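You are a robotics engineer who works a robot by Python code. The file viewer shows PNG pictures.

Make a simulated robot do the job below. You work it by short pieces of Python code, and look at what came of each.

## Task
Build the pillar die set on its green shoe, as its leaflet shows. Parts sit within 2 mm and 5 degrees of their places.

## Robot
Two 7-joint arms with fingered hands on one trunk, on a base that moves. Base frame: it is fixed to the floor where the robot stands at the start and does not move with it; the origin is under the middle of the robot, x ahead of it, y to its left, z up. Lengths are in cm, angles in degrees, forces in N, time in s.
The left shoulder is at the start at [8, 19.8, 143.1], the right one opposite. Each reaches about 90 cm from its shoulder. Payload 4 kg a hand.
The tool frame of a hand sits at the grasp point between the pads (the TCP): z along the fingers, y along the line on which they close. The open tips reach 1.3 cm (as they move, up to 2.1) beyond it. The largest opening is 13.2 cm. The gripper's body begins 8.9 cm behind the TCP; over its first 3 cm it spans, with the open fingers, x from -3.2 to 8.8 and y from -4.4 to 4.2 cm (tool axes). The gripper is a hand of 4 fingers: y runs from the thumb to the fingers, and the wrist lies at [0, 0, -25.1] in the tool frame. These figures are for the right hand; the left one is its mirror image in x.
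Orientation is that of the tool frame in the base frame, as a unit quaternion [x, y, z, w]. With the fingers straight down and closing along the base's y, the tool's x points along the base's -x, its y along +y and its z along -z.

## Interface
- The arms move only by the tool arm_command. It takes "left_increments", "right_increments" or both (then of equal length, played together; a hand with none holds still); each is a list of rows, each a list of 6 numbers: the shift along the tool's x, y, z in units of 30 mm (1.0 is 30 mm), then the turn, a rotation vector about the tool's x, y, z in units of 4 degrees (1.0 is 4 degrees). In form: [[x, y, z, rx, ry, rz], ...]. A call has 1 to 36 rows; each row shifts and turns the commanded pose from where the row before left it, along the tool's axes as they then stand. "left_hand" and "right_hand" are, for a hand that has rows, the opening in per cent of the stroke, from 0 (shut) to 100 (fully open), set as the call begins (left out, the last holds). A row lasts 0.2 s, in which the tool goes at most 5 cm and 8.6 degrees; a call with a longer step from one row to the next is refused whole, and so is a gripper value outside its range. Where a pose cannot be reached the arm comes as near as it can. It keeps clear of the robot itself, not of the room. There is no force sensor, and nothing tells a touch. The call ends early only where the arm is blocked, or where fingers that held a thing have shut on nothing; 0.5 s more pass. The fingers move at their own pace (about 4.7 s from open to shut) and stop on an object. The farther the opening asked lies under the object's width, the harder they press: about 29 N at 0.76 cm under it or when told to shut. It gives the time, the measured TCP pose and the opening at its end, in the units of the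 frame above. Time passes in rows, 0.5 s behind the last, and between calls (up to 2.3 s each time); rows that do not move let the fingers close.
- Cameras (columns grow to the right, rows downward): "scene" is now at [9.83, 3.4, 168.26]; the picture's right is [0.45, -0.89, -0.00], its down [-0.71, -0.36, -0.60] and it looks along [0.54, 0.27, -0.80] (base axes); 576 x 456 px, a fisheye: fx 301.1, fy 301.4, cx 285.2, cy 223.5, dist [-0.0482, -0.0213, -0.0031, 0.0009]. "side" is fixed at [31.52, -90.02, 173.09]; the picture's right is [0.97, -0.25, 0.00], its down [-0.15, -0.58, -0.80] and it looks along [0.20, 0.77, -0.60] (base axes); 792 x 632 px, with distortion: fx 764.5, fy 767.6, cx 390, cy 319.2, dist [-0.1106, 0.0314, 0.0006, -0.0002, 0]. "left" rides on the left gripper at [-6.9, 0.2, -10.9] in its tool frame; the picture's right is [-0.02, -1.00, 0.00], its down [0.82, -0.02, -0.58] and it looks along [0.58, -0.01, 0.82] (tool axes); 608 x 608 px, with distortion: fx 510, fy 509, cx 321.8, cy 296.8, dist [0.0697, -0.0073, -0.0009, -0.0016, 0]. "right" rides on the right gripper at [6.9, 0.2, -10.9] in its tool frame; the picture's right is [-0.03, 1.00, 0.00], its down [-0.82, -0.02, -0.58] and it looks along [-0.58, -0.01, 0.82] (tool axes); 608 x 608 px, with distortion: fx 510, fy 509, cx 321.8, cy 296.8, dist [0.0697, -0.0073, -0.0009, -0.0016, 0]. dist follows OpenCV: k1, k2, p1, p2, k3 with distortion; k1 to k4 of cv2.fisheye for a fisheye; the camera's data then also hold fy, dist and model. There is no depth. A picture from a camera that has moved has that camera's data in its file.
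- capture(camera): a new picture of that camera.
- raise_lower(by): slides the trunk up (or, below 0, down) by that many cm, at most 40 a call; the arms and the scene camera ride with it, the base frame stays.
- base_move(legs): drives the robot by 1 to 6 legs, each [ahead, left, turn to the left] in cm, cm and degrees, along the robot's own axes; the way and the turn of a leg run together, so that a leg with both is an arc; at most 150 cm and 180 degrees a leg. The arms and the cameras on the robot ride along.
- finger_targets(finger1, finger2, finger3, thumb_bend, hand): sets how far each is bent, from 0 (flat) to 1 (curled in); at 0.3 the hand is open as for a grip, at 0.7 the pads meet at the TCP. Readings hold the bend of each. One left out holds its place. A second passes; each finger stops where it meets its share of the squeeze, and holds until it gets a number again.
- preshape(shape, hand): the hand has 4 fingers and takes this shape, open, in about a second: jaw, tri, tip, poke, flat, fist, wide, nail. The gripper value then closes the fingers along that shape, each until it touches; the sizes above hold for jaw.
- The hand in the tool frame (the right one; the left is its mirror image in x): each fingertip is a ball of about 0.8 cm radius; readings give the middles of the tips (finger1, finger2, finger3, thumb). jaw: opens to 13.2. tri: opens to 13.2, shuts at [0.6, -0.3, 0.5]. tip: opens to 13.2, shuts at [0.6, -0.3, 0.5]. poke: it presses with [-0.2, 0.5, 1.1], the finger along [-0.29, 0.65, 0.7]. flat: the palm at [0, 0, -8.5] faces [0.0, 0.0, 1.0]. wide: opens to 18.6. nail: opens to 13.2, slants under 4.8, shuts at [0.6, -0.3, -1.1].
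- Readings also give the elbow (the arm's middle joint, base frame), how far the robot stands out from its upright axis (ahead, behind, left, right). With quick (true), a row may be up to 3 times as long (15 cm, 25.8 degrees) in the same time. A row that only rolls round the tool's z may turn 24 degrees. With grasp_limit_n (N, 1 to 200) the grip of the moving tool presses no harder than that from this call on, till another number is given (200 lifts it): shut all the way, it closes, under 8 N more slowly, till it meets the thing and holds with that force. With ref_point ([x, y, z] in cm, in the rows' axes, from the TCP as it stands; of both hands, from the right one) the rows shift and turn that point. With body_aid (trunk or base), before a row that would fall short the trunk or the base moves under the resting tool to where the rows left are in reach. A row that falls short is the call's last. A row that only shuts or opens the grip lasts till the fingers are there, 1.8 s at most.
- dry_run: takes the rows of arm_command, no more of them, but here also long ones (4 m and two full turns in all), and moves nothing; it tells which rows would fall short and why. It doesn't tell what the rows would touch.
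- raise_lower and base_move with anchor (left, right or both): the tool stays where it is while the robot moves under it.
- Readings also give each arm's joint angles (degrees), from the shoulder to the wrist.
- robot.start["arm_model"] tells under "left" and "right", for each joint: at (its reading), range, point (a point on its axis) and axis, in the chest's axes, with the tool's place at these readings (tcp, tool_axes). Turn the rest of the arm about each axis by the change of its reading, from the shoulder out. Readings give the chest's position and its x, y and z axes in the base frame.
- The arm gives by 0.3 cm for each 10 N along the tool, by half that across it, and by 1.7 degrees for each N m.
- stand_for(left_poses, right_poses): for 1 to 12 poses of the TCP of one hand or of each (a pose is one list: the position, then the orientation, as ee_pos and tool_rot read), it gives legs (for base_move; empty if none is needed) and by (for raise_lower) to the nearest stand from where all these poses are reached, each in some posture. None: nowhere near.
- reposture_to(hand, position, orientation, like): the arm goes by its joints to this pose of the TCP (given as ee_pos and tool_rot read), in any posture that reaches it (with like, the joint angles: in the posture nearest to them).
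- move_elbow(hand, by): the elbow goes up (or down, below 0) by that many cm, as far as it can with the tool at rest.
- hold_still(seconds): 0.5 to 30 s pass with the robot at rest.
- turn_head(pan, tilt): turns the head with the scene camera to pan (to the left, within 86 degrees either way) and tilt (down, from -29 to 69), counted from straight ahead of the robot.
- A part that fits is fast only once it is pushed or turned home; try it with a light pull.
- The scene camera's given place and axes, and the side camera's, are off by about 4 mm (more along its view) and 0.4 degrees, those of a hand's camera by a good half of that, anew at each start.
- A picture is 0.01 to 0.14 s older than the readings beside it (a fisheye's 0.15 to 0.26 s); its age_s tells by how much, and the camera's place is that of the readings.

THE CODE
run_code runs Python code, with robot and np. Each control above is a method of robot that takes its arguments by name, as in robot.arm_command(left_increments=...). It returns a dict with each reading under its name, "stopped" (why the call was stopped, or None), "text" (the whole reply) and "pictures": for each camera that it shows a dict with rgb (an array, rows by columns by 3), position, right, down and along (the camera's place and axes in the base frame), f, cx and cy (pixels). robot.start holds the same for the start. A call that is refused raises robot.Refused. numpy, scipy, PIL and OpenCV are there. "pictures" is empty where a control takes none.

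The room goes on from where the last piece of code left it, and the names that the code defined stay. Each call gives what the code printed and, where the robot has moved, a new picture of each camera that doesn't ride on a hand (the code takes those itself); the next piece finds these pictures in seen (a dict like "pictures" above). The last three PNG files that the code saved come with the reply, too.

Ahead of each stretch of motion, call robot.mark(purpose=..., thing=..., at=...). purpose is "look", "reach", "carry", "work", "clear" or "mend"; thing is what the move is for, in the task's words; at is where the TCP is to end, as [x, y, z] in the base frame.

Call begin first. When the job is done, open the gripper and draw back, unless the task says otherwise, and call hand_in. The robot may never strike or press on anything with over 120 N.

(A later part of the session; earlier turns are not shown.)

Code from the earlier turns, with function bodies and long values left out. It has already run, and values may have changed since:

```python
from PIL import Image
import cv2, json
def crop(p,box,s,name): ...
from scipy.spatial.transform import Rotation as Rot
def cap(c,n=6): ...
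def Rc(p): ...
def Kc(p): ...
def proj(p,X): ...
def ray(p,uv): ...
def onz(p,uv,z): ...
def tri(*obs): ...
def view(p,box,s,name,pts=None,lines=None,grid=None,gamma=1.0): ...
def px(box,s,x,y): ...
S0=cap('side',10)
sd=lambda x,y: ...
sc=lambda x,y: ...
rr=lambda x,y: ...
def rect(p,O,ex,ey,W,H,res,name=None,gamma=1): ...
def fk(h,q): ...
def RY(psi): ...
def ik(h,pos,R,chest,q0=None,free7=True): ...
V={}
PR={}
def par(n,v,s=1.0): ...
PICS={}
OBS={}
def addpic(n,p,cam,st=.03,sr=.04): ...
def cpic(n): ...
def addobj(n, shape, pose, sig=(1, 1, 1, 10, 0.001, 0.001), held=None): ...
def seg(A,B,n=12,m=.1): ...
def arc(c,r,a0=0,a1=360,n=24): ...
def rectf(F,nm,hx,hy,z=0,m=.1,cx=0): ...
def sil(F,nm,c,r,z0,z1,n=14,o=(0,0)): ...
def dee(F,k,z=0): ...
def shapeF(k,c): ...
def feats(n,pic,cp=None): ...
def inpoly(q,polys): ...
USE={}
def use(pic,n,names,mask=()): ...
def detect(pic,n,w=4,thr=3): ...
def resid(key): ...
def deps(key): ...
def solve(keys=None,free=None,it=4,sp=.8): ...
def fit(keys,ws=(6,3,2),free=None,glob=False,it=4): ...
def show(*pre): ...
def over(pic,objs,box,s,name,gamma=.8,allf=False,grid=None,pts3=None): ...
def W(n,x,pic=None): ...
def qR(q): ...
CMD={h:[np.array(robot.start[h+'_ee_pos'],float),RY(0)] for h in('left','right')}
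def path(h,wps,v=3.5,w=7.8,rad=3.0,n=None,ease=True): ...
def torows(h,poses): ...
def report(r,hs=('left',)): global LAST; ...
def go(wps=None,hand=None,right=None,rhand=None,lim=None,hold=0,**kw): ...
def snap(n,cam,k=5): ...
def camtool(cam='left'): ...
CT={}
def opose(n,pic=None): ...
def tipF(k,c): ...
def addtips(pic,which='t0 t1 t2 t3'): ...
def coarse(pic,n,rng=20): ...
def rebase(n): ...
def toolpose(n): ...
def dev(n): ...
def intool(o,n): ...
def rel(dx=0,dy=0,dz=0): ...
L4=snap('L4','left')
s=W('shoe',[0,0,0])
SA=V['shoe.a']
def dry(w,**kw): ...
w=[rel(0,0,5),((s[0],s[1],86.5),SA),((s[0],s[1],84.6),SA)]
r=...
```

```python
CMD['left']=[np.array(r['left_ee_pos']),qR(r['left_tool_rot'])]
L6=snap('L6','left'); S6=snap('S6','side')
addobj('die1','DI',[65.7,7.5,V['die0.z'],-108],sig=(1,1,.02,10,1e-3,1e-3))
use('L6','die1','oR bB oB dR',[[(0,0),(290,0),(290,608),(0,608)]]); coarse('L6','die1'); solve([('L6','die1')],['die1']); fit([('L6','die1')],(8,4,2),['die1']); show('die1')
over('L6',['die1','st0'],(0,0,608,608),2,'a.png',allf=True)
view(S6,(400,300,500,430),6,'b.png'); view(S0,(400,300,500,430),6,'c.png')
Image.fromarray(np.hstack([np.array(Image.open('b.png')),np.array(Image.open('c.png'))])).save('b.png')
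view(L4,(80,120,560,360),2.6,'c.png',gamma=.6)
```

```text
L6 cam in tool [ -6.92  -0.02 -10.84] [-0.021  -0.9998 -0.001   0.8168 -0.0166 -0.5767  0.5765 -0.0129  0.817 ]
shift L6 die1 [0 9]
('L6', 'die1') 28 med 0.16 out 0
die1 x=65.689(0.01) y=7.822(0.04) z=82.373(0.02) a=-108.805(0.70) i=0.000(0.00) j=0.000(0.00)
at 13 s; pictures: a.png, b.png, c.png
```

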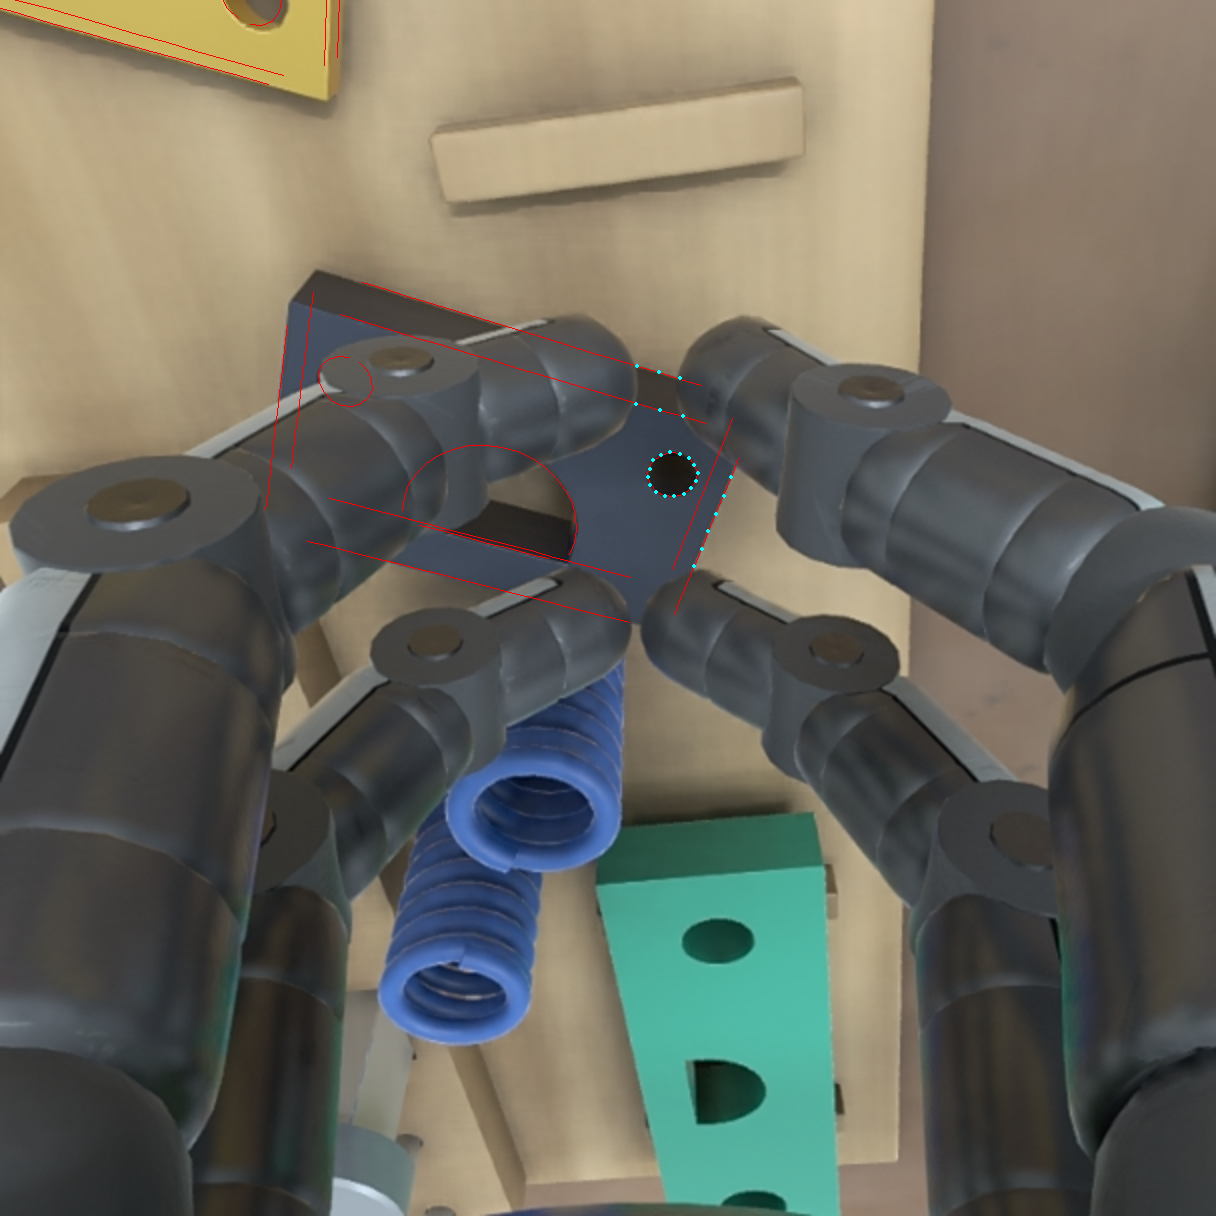

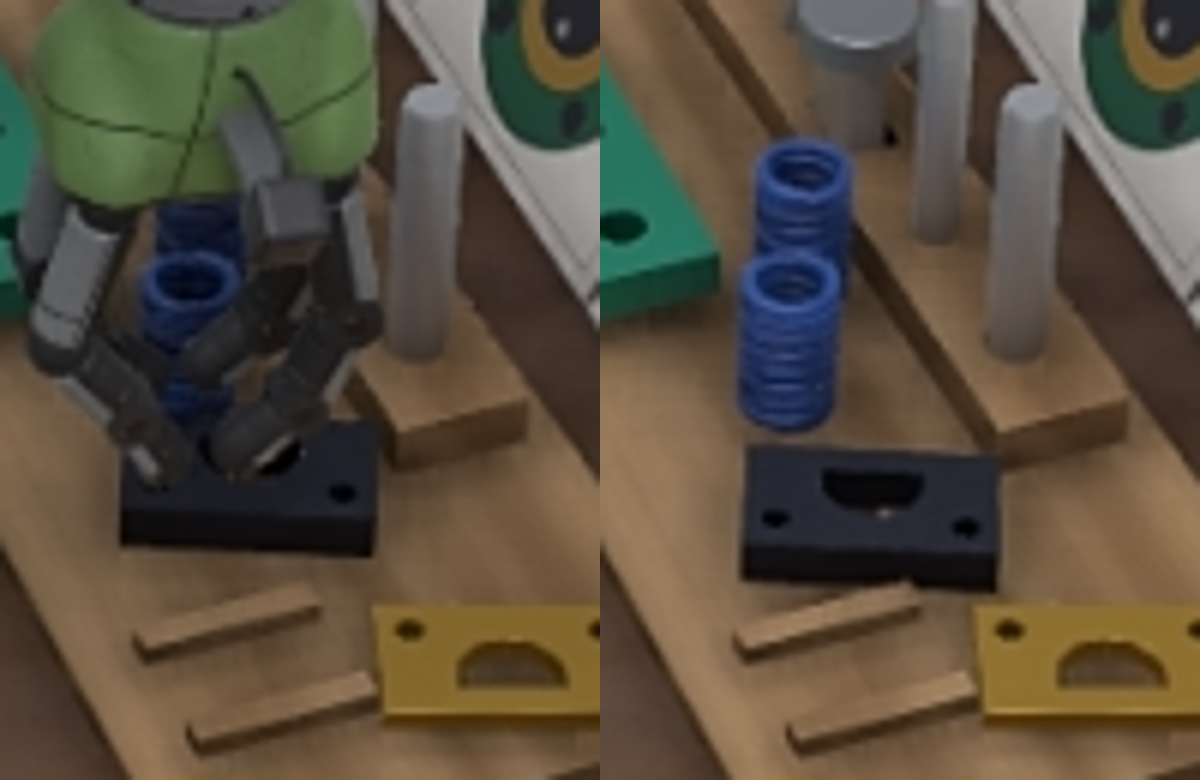

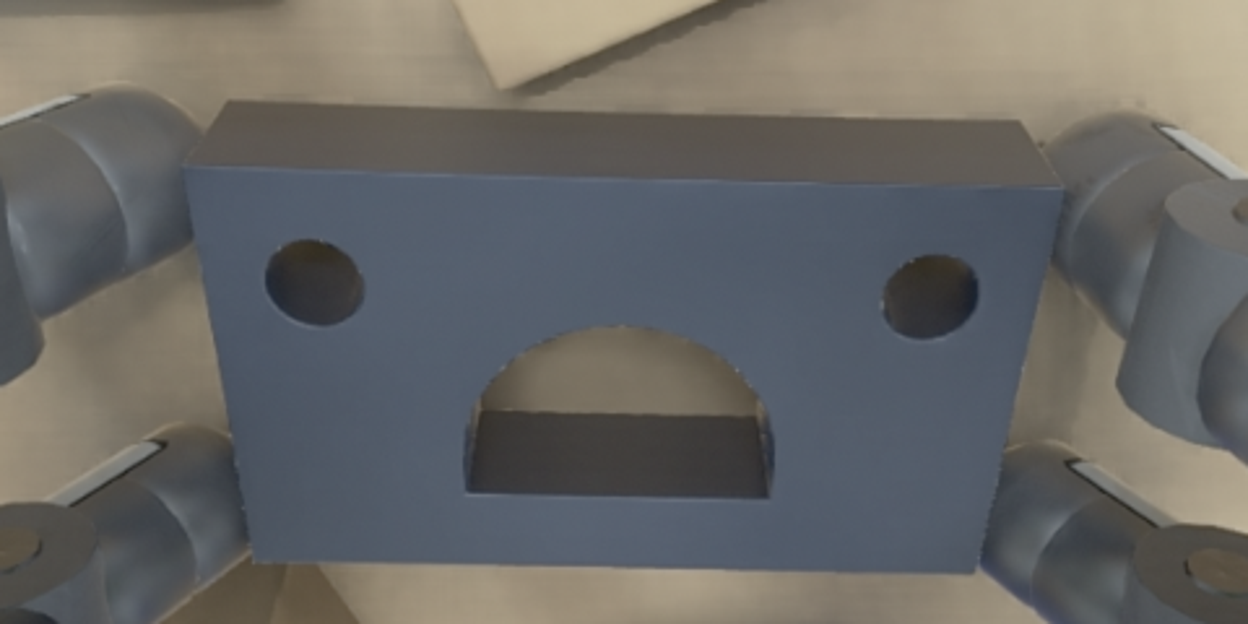

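```python
print('rack corner',onz(cpic('L2'),[(218,227)],80.8),onz(cpic('L3'),[(195,325)],80.8), tri((cpic('L2'),(214,248)),(cpic('L3'),(184,362))))
print('spring',tri((cpic('L2'),(386.5,361)),(cpic('L3'),(420,524)),(cpic('L5'),(266.5,405))))
robot.mark(purpose='mend',thing='die block',at=[65.7,7.8,82.2])
r=robot.preshape(shape='tip',hand='left'); report(r); print(r['left_bend'])
L7=snap('L7','left'); use('L7','die1','oF oL oR oB bB dL dR Da Df'); use('L7','st0','oB oL'); del OBS[('L6','die1')]
coarse('L7','die1'); solve([('L7','die1')],['die1']); fit([('L7','die1'),('L7','st0')],(5,3,2),['die1','L7']); show('die1','L7')
over('L7',['die1','st0'],(0,0,608,608),2,'a.png')
```

```text
rack corner [70.62  7.92 80.8 ] [70.58  8.   80.8 ] (array([70.45,  7.87, 82.65]), [0.0, 0.0])
spring (array([65.24, 12.67, 85.56]), [0.03, 0.01, 0.04])
left t 13.7 pos [63.33  5.99 87.33] meas-cmd [0.   0.01 0.  ] rot [-0.08  0.08 -0.16] gap 12.09 stop None
   q [-18.2, -0.2, 37.0, 66.0, 46.3, -128.4, 61.5] chest [13.88, -0.05, 137.38] tips [[-1.8, 7.0, 0.72], [1.75, 7.12, 0.58], [1.84, -7.1, 0.69], [-1.81, -6.99, 0.65]]
[0.32, 0.32, 0.32, 0.34]
L7 cam in tool [ -6.93  -0.02 -10.84] [-0.0238 -0.9997  0.0006  0.8159 -0.0197 -0.5778  0.5777 -0.0133  0.8161]
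shift L7 die1 [-1  0]
('L7', 'die1') 129 med 0.16 out 5
('L7', 'st0') 12 med 0.11 out 0
die1 x=65.737(0.02) y=7.802(0.01) z=82.373(0.02) a=-108.626(0.14) i=0.000(0.00) j=0.000(0.00)
L7 p0=-0.046(0.03) p1=-0.028(0.03) p2=-0.010(0.03) p3=-0.023(0.09) p4=-0.003(0.09) p5=-0.015(0.09)
at 14 s; pictures: scene, side, a.png
```

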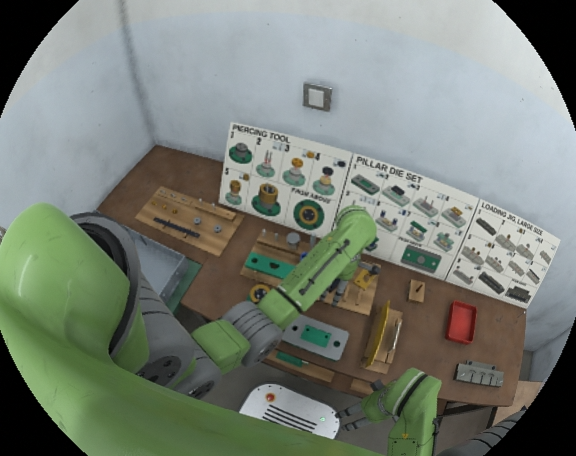

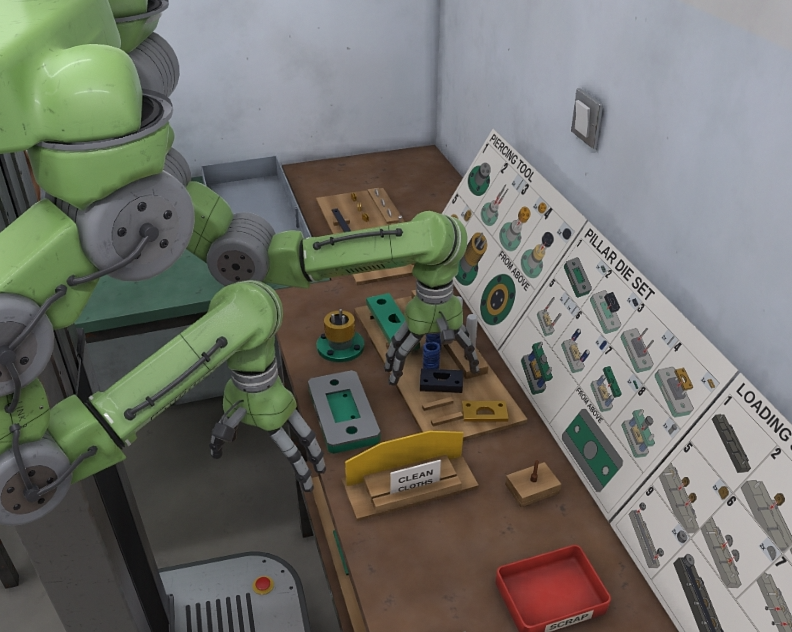

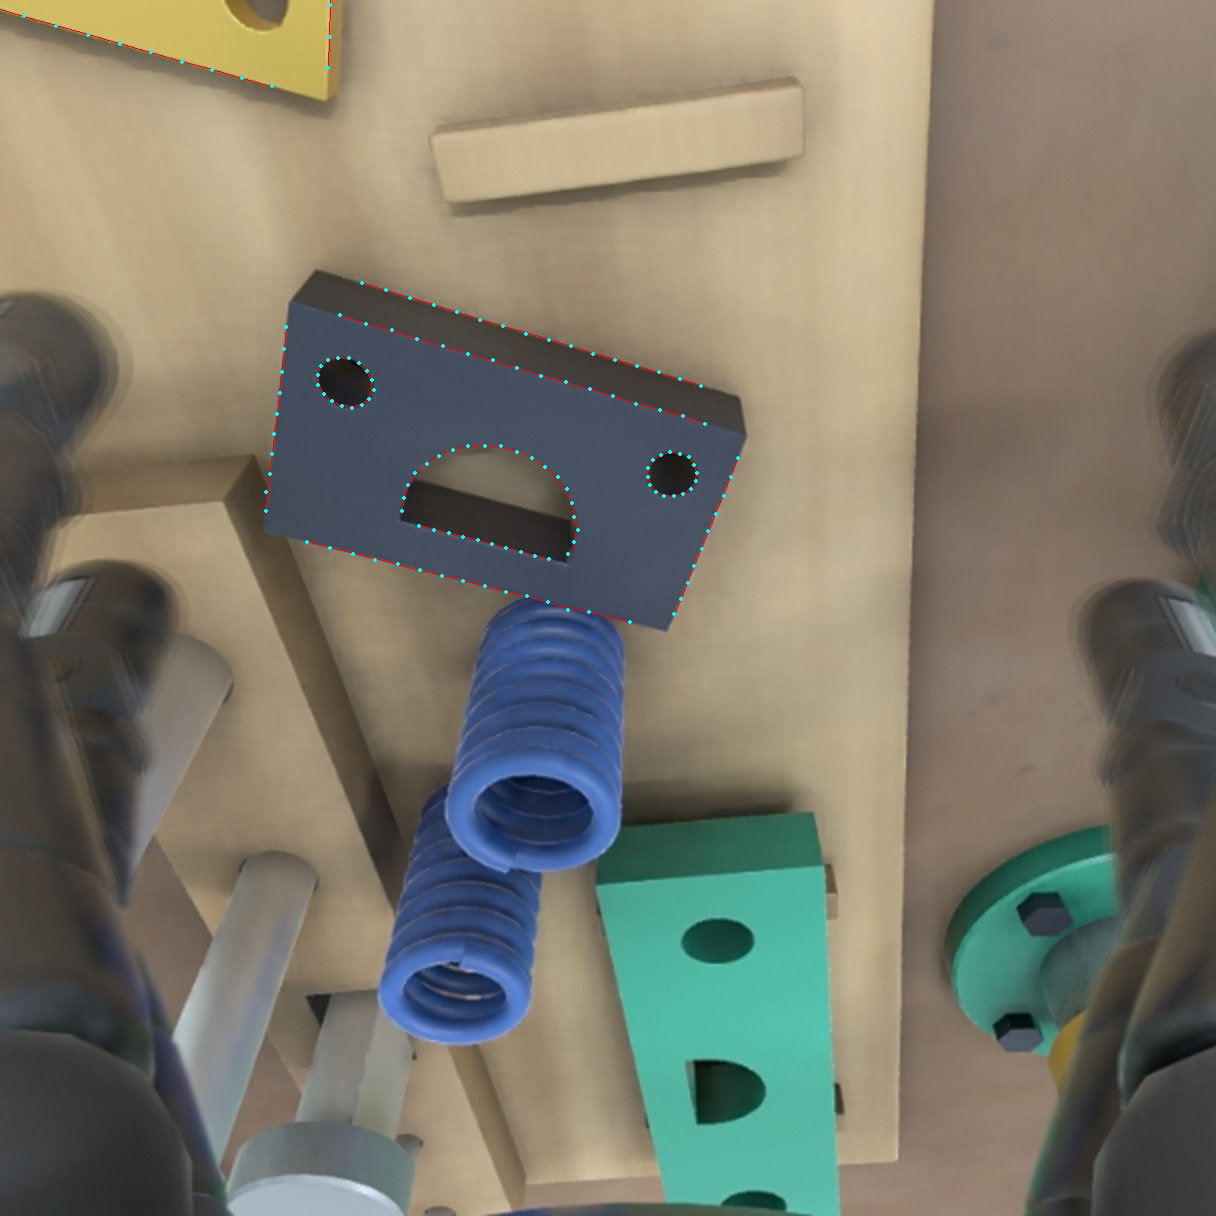

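```python
t,R=toolpose('L7'); print(t-CMD['left'][0]); CMD['left']=[t,R]
d=W('die1',[0,0,0]); a=V['die1.a']; tx=RY(a)[:,0]
r=go([(d+tx*1.0+[0,0,4],a)],hand=68,hold=3)
L8=snap('L8','left'); view(L8,(0,0,608,608),2,'a.png'); print(r['left_bend'])
```

```text
[-0.13 -0.04 -0.09]
rows 6
left t 15.6 pos [66.09  8.81 86.45] meas-cmd [0.03 0.06 0.08] rot [ 0.   -0.    0.07] gap 8.82 stop None
   q [-13.9, 5.9, 31.5, 63.4, 44.1, -125.3, 39.4] chest [13.9, -0.04, 137.38] tips [[-1.81, 5.24, 0.6], [1.84, 5.23, 0.6], [1.82, -5.23, 0.56], [-1.81, -5.32, 0.68]]
L8 cam in tool [ -6.99   0.14 -10.67] [-0.0252 -0.9997  0.0017  0.816  -0.0215 -0.5777  0.5775 -0.0131  0.8163]
[0.43, 0.43, 0.43, 0.45]
at 16 s; pictures: scene, side, a.png
```

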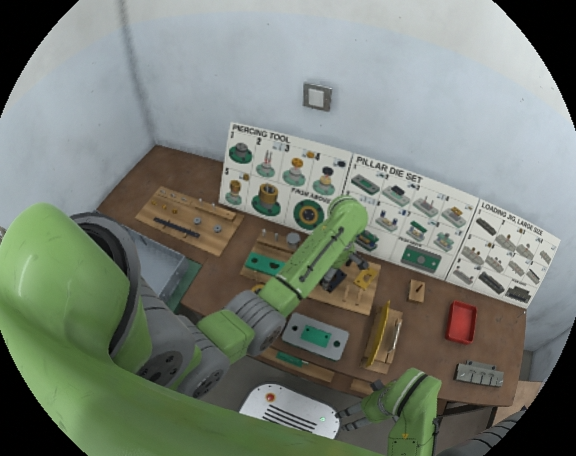

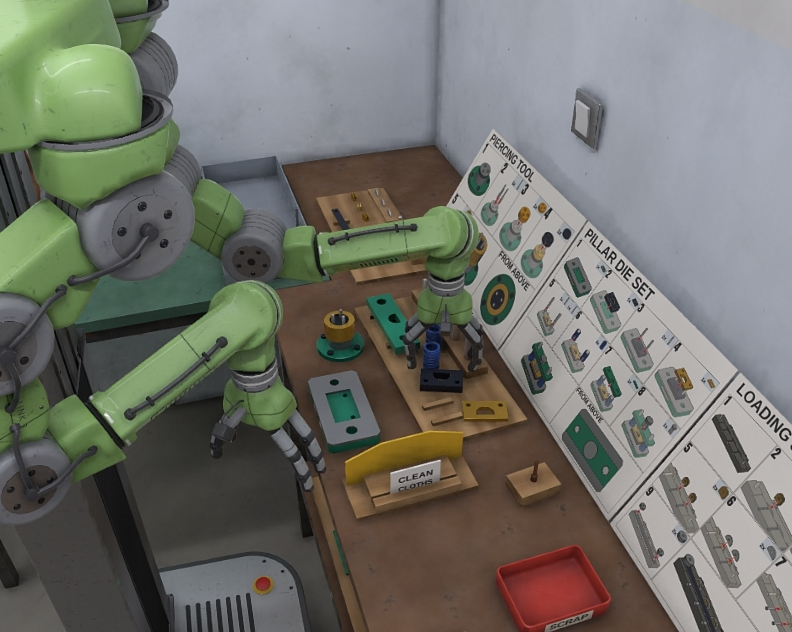

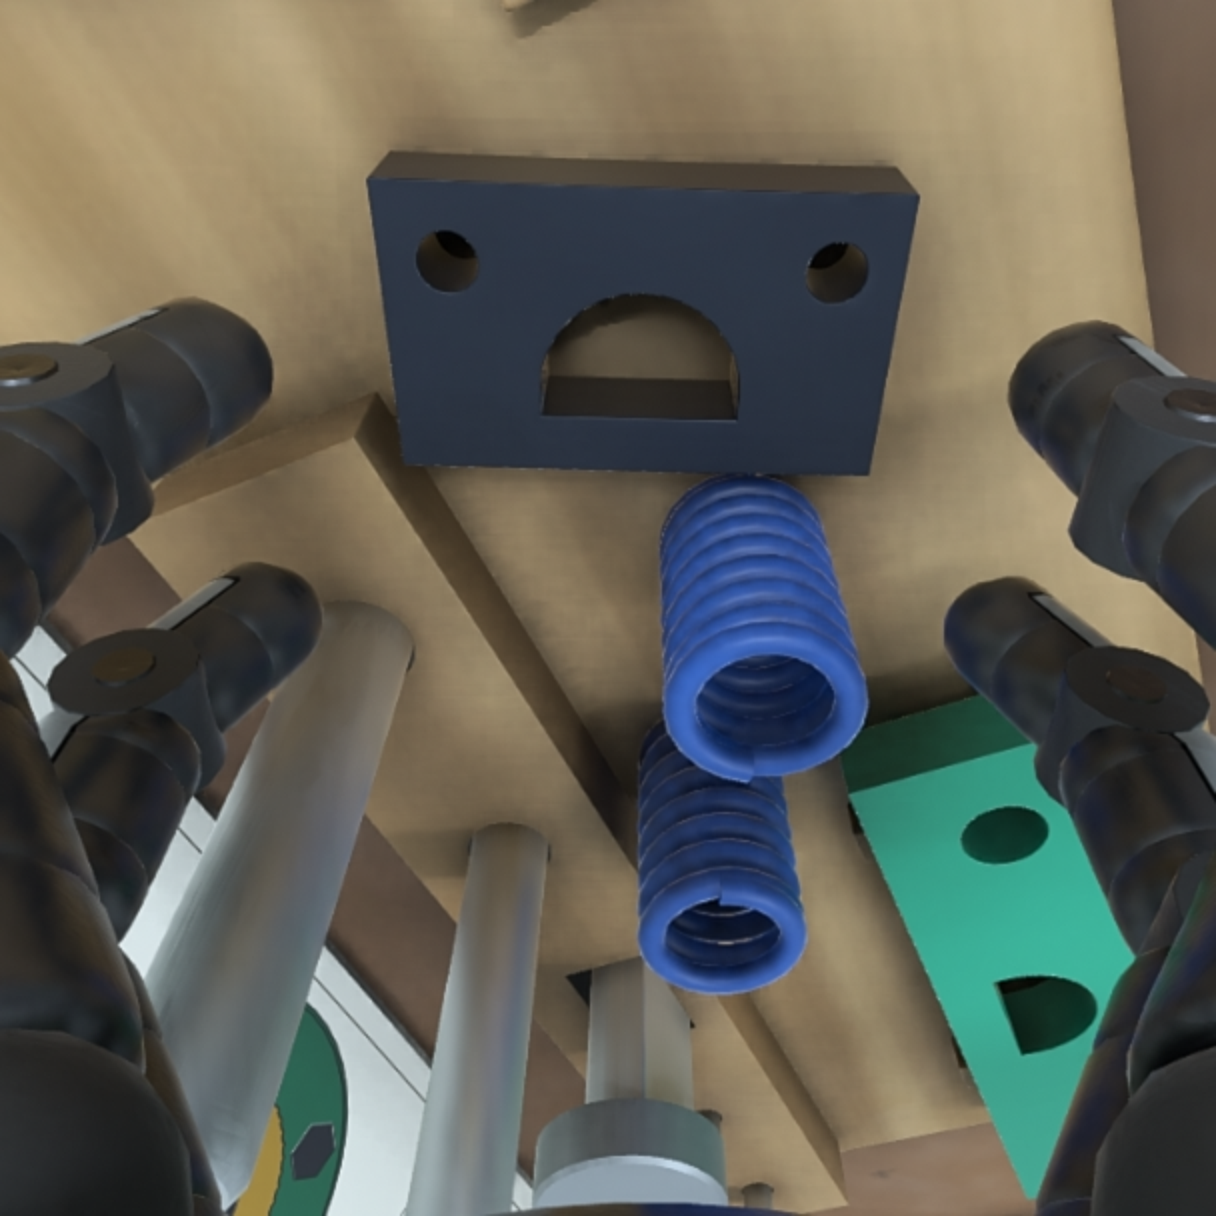

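```python
use('L8','die1','oF oL oR oB bB dL dR Da Df'); fit([('L8','die1')],(5,3,2),['L8']); dev('L8')
t,R=toolpose('L8'); CMD['left']=[t,R]
r=go([(d-tx*1.8+[0,0,2.2],a),(d-tx*1.8+[0,0,-.1],a)],v=1.8,rad=1)
L9=snap('L9','left'); use('L9','die1','oF oL oR oB bB dL dR Da Df'); fit([('L9','die1')],(6,3,2),['L9']); dev('L9'); print(intool('die1','L9'))
over('L9',['die1'],(0,0,608,608),2,'a.png')
```

```text
('L8', 'die1') 130 med 0.23 out 2
L8 true-cmd [-0.02  0.04 -0.05] [-0.04 -0.18  0.1 ]
rows 4
left t 16.8 pos [65.2   5.89 82.37] meas-cmd [ 0.04 -0.21  0.1 ] rot [0.09 0.07 0.23] gap 8.84 stop None
   q [-17.5, 8.1, 26.2, 60.0, 38.6, -115.7, 37.6] chest [13.84, -0.06, 137.34] tips [[-1.81, 5.24, 0.6], [1.77, 5.35, 0.54], [1.82, -5.23, 0.56], [-1.79, -5.22, 0.56]]
L9 cam in tool [ -6.92   0.08 -11.  ] [-0.0239 -0.9997  0.0018  0.8175 -0.0206 -0.5756  0.5755 -0.0123  0.8177]
('L9', 'die1') 130 med 0.21 out 3
L9 true-cmd [ 0.04 -0.11  0.07] [-0.07 -0.07  0.17]
(array([ 1.9 , -0.07, -0.03]), array([[-1., -0., -0.],
       [-0.,  1.,  0.],
       [ 0.,  0., -1.]]))
at 17 s; pictures: scene, side, a.png
```

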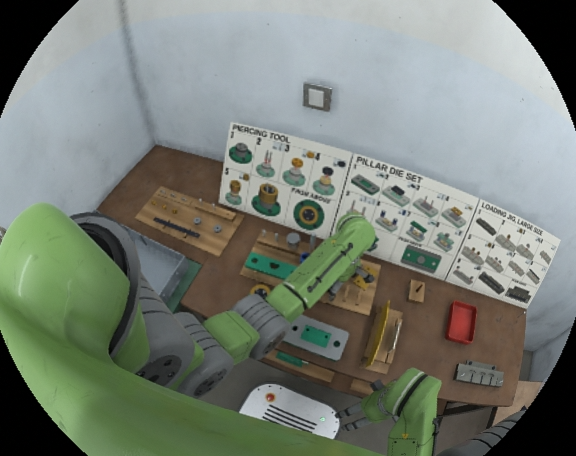

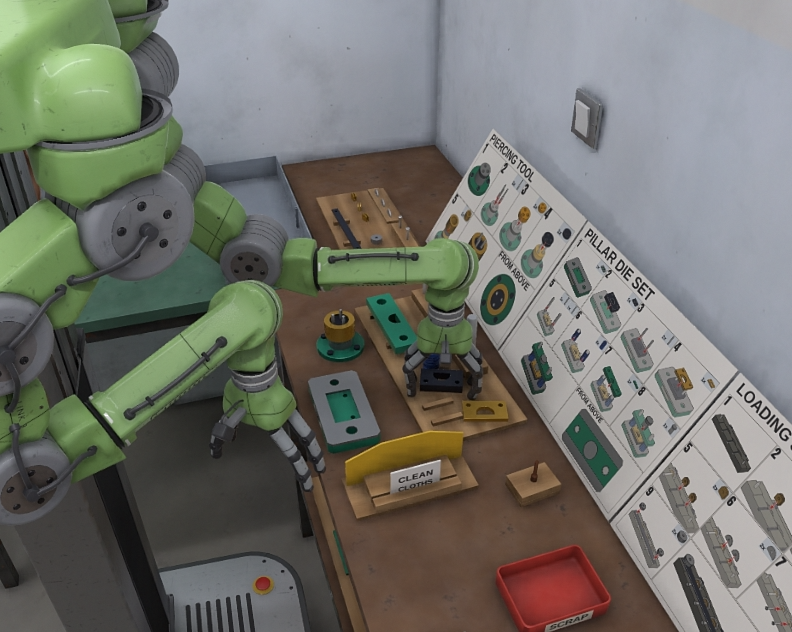

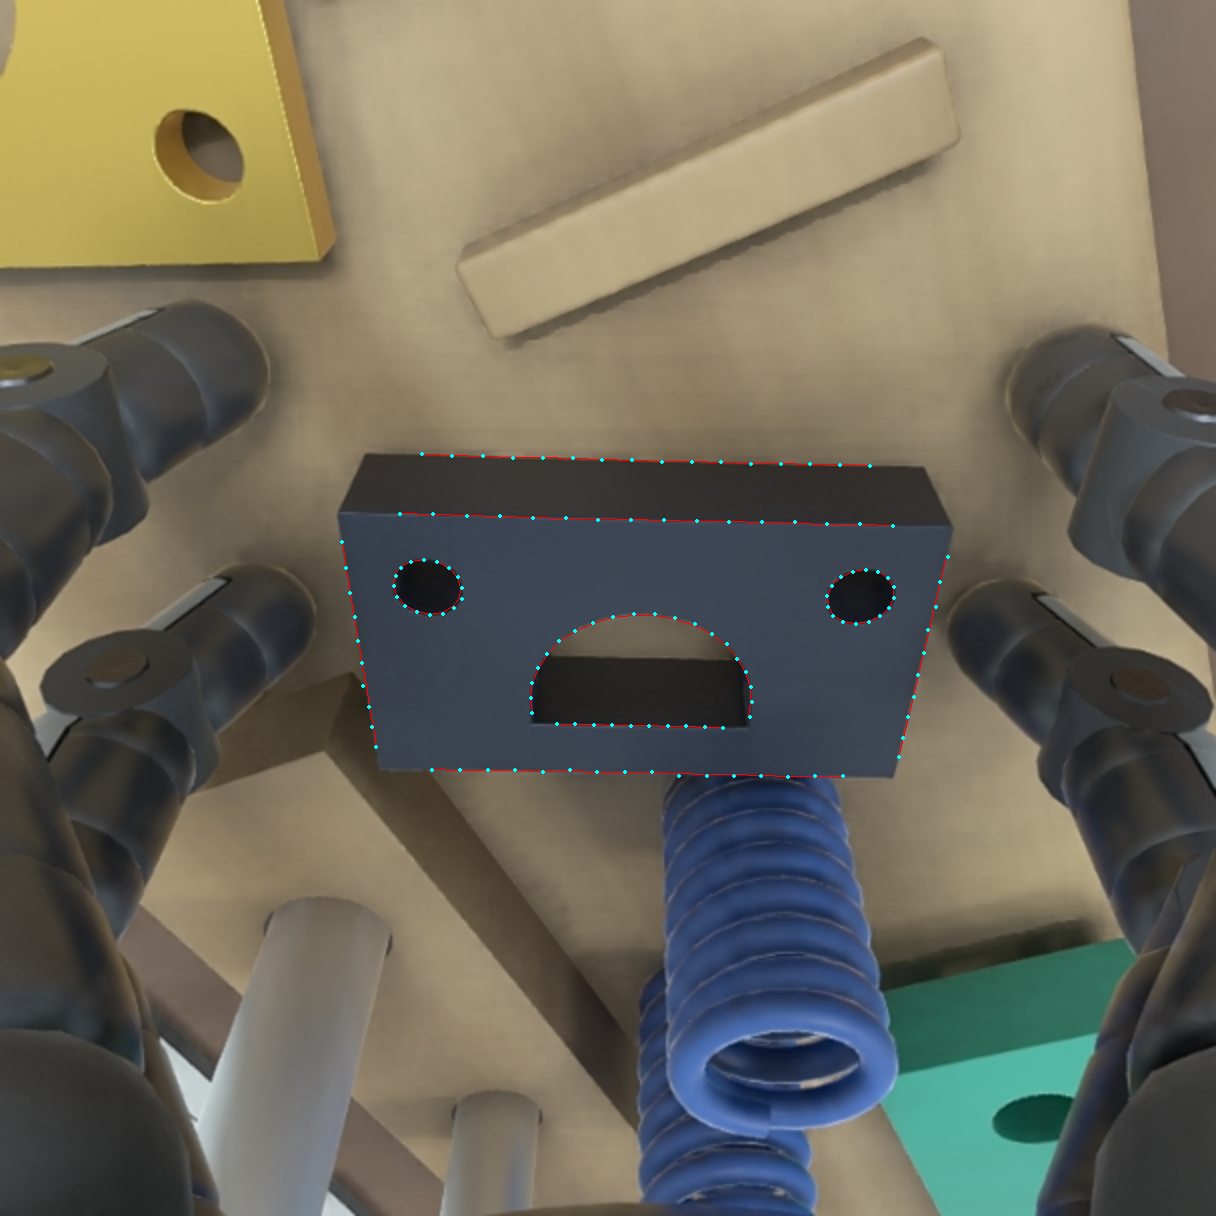

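```python
r=go([rel(.03,.09,-.1)],hand=48,lim=16,hold=5); print(r['left_bend'])
def held(pic,o,shape,prev,names,mask=(),ws=(5,3,2),co=True,sig=(.5,.5,.5,5,8,8)):
    t,R=opose(prev,pic); z=R[:,2]; v=np.cross([0,0,1],z); rv=v/ (np.linalg.norm(v)+1e-12)*np.arccos(np.clip(z[2],-1,1)); Rz=Rot.from_rotvec(-rv).as_matrix()@R
    addobj(o,shape,[*t,np.degrees(np.arctan2(Rz[1,0],Rz[0,0])),*np.degrees(rv[:2])],sig=sig,held=pic); use(pic,o,names,mask)
    if co: coarse(pic,o); solve([(pic,o)],[o])
    fit([(pic,o)],ws,[o]); show(o); t,R=intool(o,pic); print('in tool',t)
DF='oF oL oR oB bB dL dR Da Df'
L10=snap('L10','left'); held('L10','dH10','DI','die1',DF)
over('L10',['dH10'],(0,0,608,608),2,'a.png')
```

```text
rows 6
left t 18.4 pos [65.24  5.92 82.35] meas-cmd [ 0.05 -0.27  0.18] rot [-0.07  0.09 -0.02] gap 6.64 stop None
   q [-17.4, 8.2, 26.1, 59.9, 38.5, -115.7, 37.5] chest [13.84, -0.09, 137.33] tips [[-1.78, 4.09, 0.53], [1.84, 4.43, 0.49], [1.84, -4.41, 0.52], [-1.8, -3.94, 0.46]]
[0.5, 0.48, 0.48, 0.51]
L10 cam in tool [ -6.96   0.12 -10.97] [-0.0274 -0.9996  0.0005  0.8151 -0.0226 -0.5789  0.5787 -0.0155  0.8154]
shift L10 dH10 [-3 -2]
('L10', 'dH10') 130 med 0.20 out 0
dH10 x=65.764(0.00) y=7.670(0.01) z=82.459(0.01) a=-108.740(0.16) i=-0.071(0.17) j=-0.283(0.23)
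in tool [ 1.86  0.   -0.05]
at 18 s; pictures: scene, side, a.png
```

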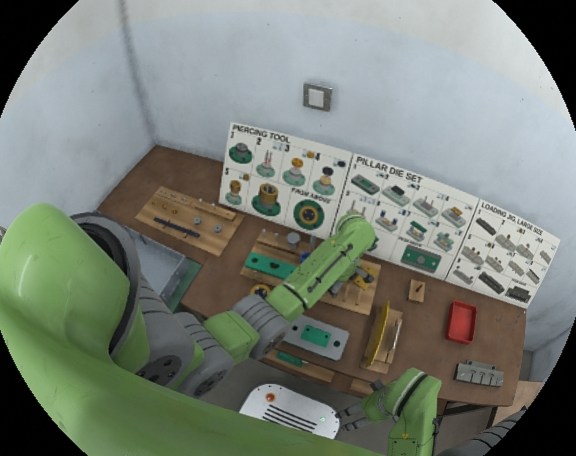

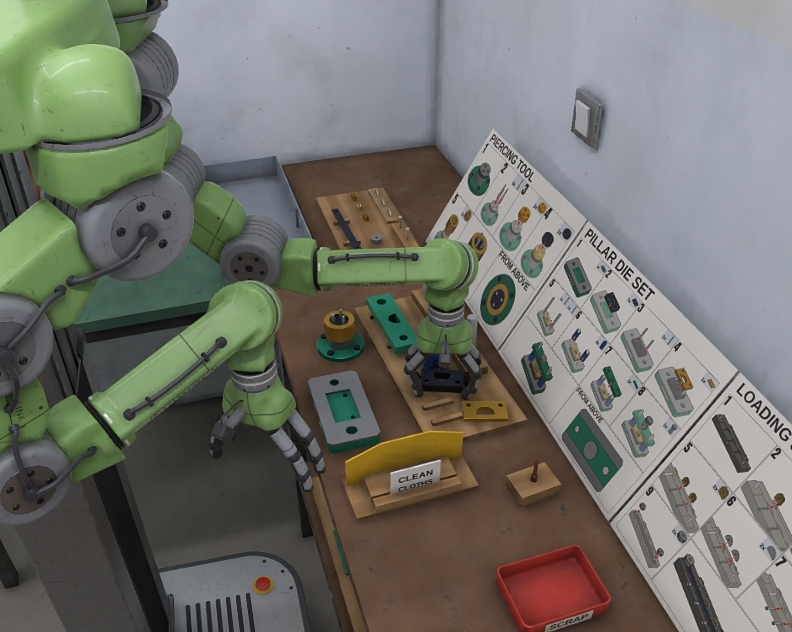

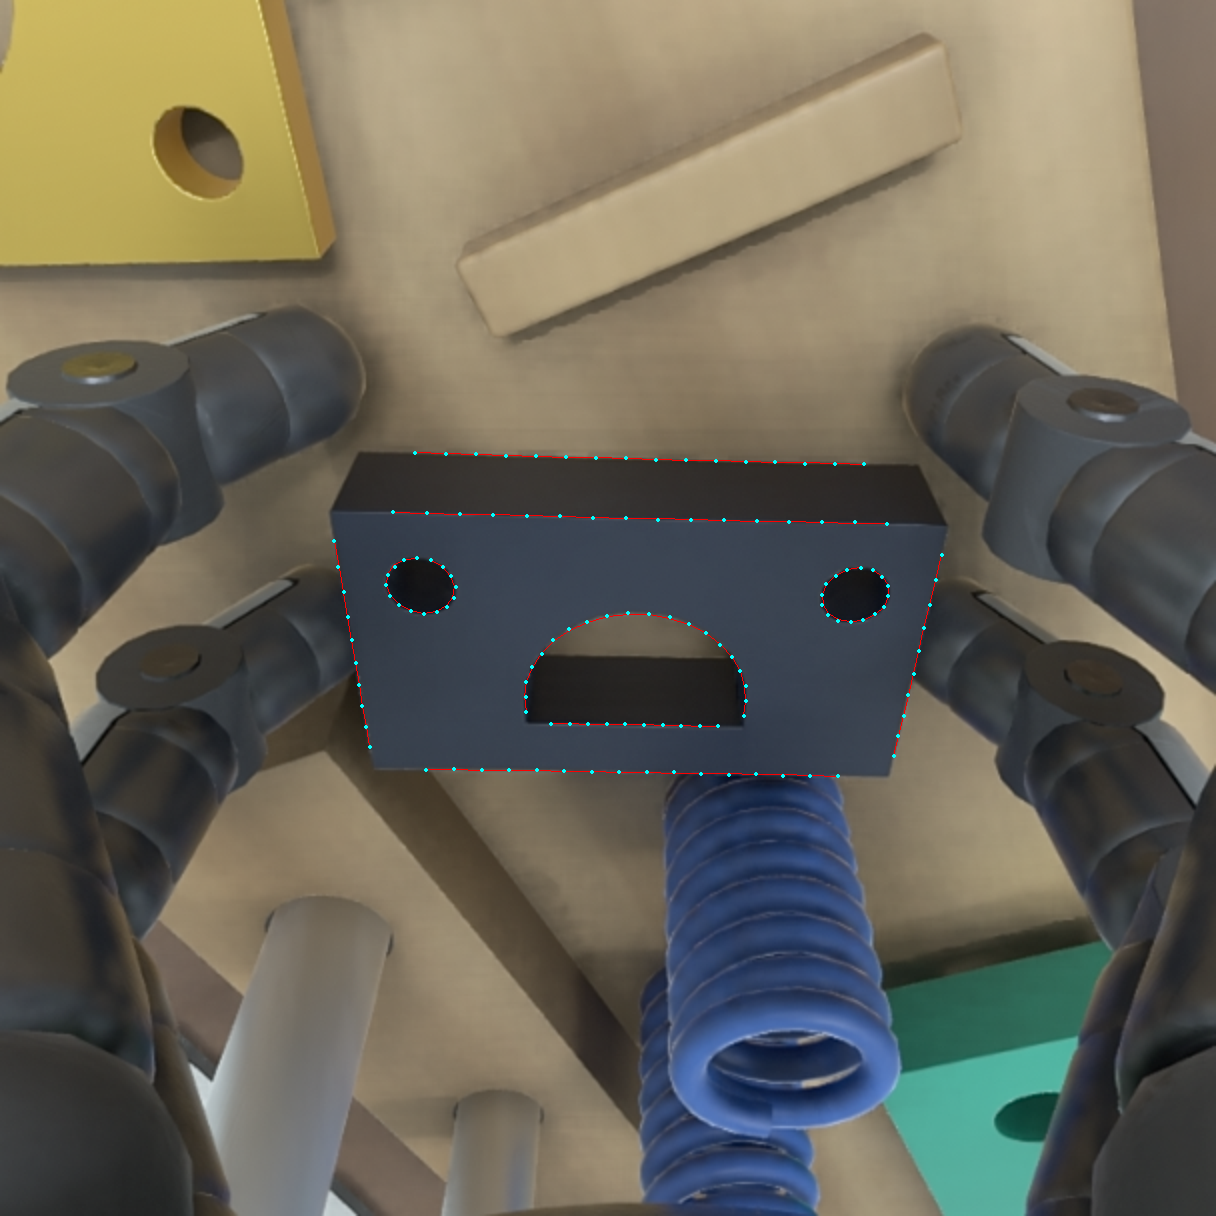

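```python
r=go([rel(0,0,1.2)],v=.4); print(r['left_bend'])
L11=snap('L11','left'); held('L11','dH11','DI','dH10',DF)
over('L11',['dH11'],(0,0,608,608),2,'a.png')
```

```text
rows 3
left t 19.5 pos [65.19  6.18 83.43] meas-cmd [-0.   -0.01  0.06] rot [-0.11  0.35  0.07] gap 6.65 stop None
   q [-17.2, 7.3, 27.9, 60.6, 40.2, -118.4, 38.8] chest [13.89, -0.05, 137.27] tips [[-1.77, 3.99, 0.53], [1.83, 4.41, 0.55], [1.87, -4.27, 0.61], [-1.8, -3.94, 0.46]]
[0.51, 0.48, 0.49, 0.51]
L11 cam in tool [ -7.01   0.21 -10.88] [-0.0245 -0.9997  0.0004  0.816  -0.0203 -0.5776  0.5775 -0.0138  0.8163]
shift L11 dH11 [-3 -3]
('L11', 'dH11') 129 med 0.24 out 3
dH11 x=65.861(0.01) y=7.811(0.01) z=83.282(0.01) a=-108.751(0.18) i=0.694(0.18) j=0.079(0.26)
in tool [1.86 0.08 0.09]
at 19 s; pictures: scene, side, a.png
```

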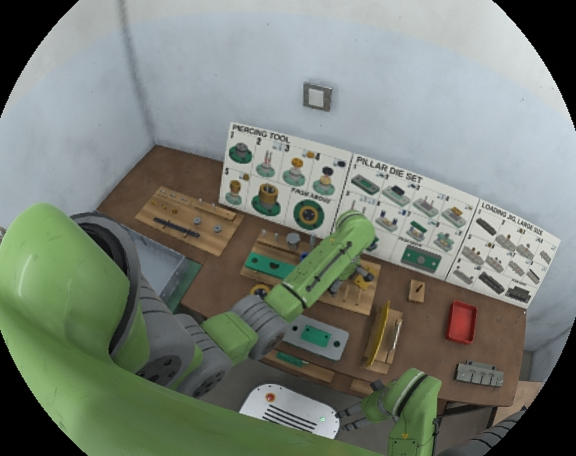

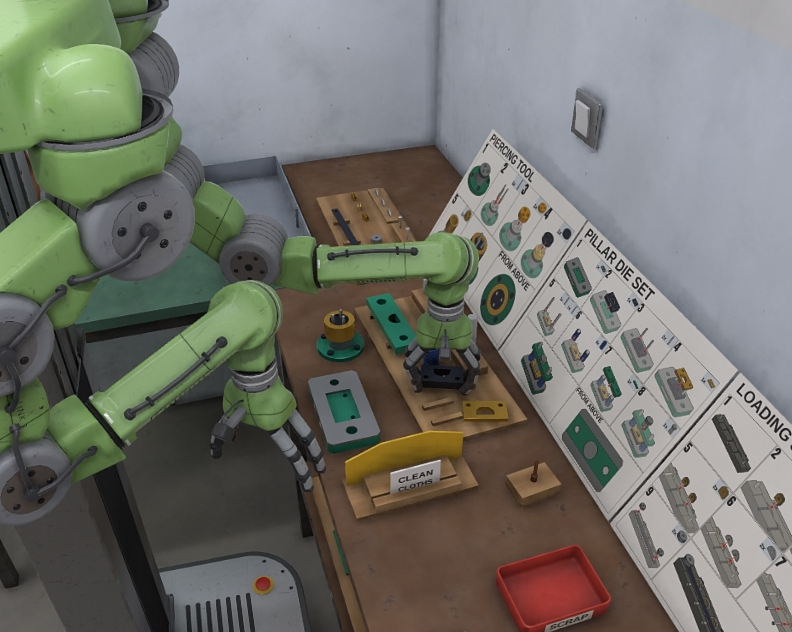

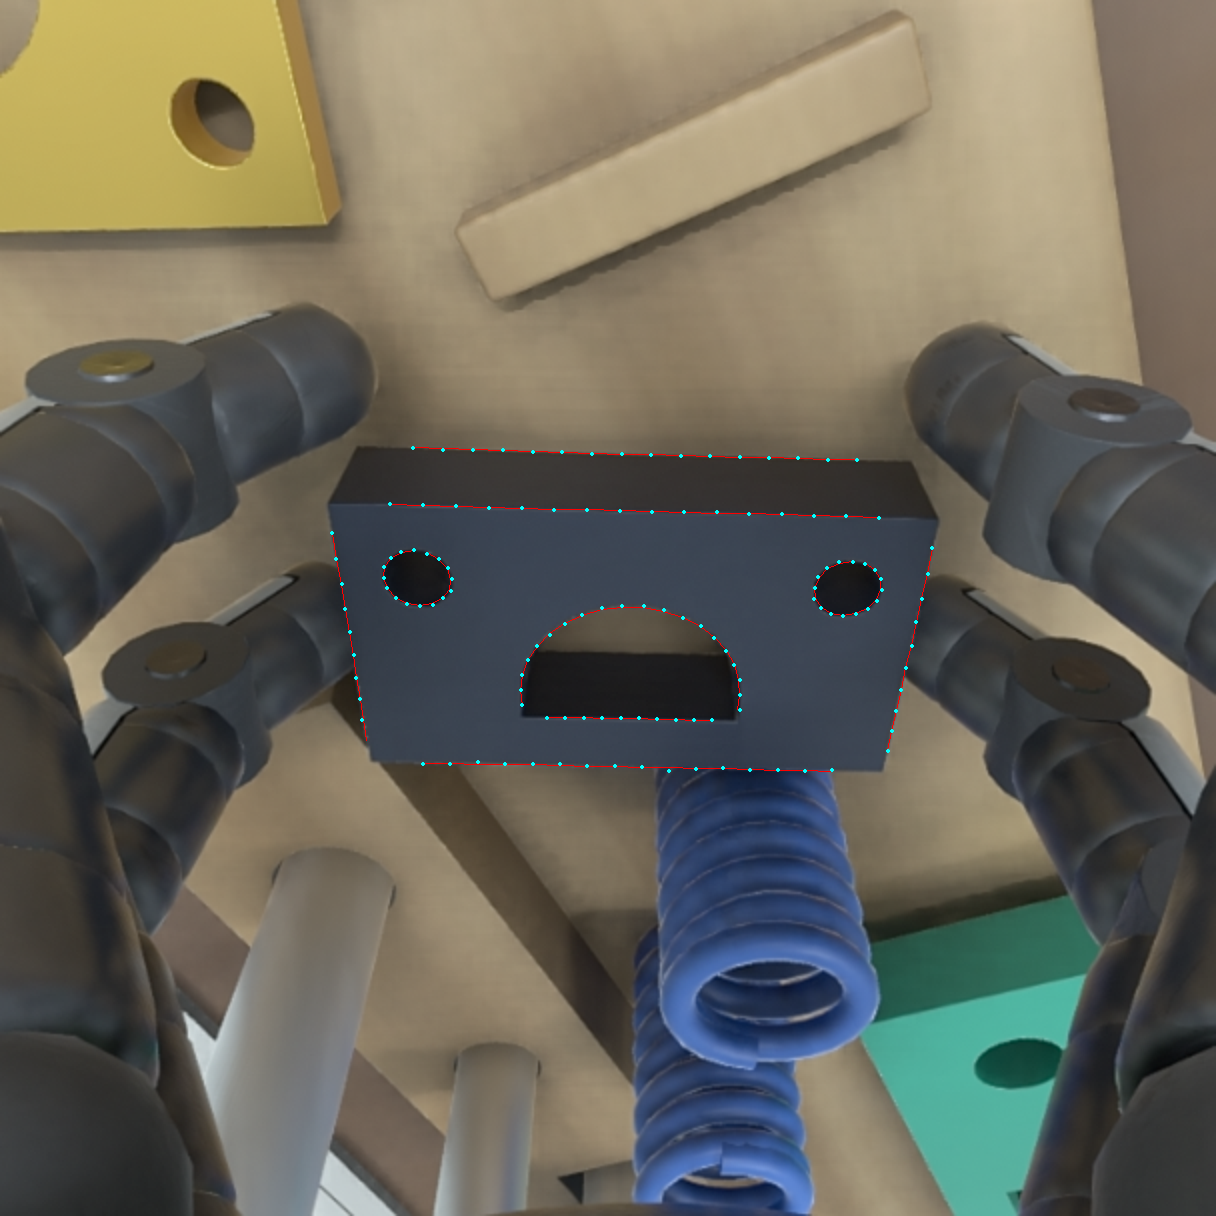

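```python
L12=snap('L12','left'); held('L12','dH12','DI','dH11',DF)
R12=snap('R12','right'); S12=snap('S12','side',10)
view(L12,(40,200,600,420),2.4,'a.png',gamma=.6); view(S12,(400,345,490,405),13,'b.png',gamma=.6); view(R12,(80,500,300,608),5,'c.png',gamma=.6)
```

```text
L12 cam in tool [ -7.01   0.21 -10.88] [-0.0245 -0.9997  0.0004  0.816  -0.0203 -0.5776  0.5775 -0.0138  0.8163]
shift L12 dH12 [0 0]
('L12', 'dH12') 129 med 0.23 out 2
dH12 x=65.861(0.01) y=7.811(0.01) z=83.282(0.01) a=-108.762(0.18) i=0.682(0.18) j=0.056(0.26)
in tool [1.86 0.08 0.09]
R12 cam in tool [  6.95   0.35 -10.89] [-0.026   0.9997  0.0009 -0.8168 -0.0208 -0.5766 -0.5763 -0.0157  0.8171]
at 19 s; pictures: a.png, b.png, c.png
```

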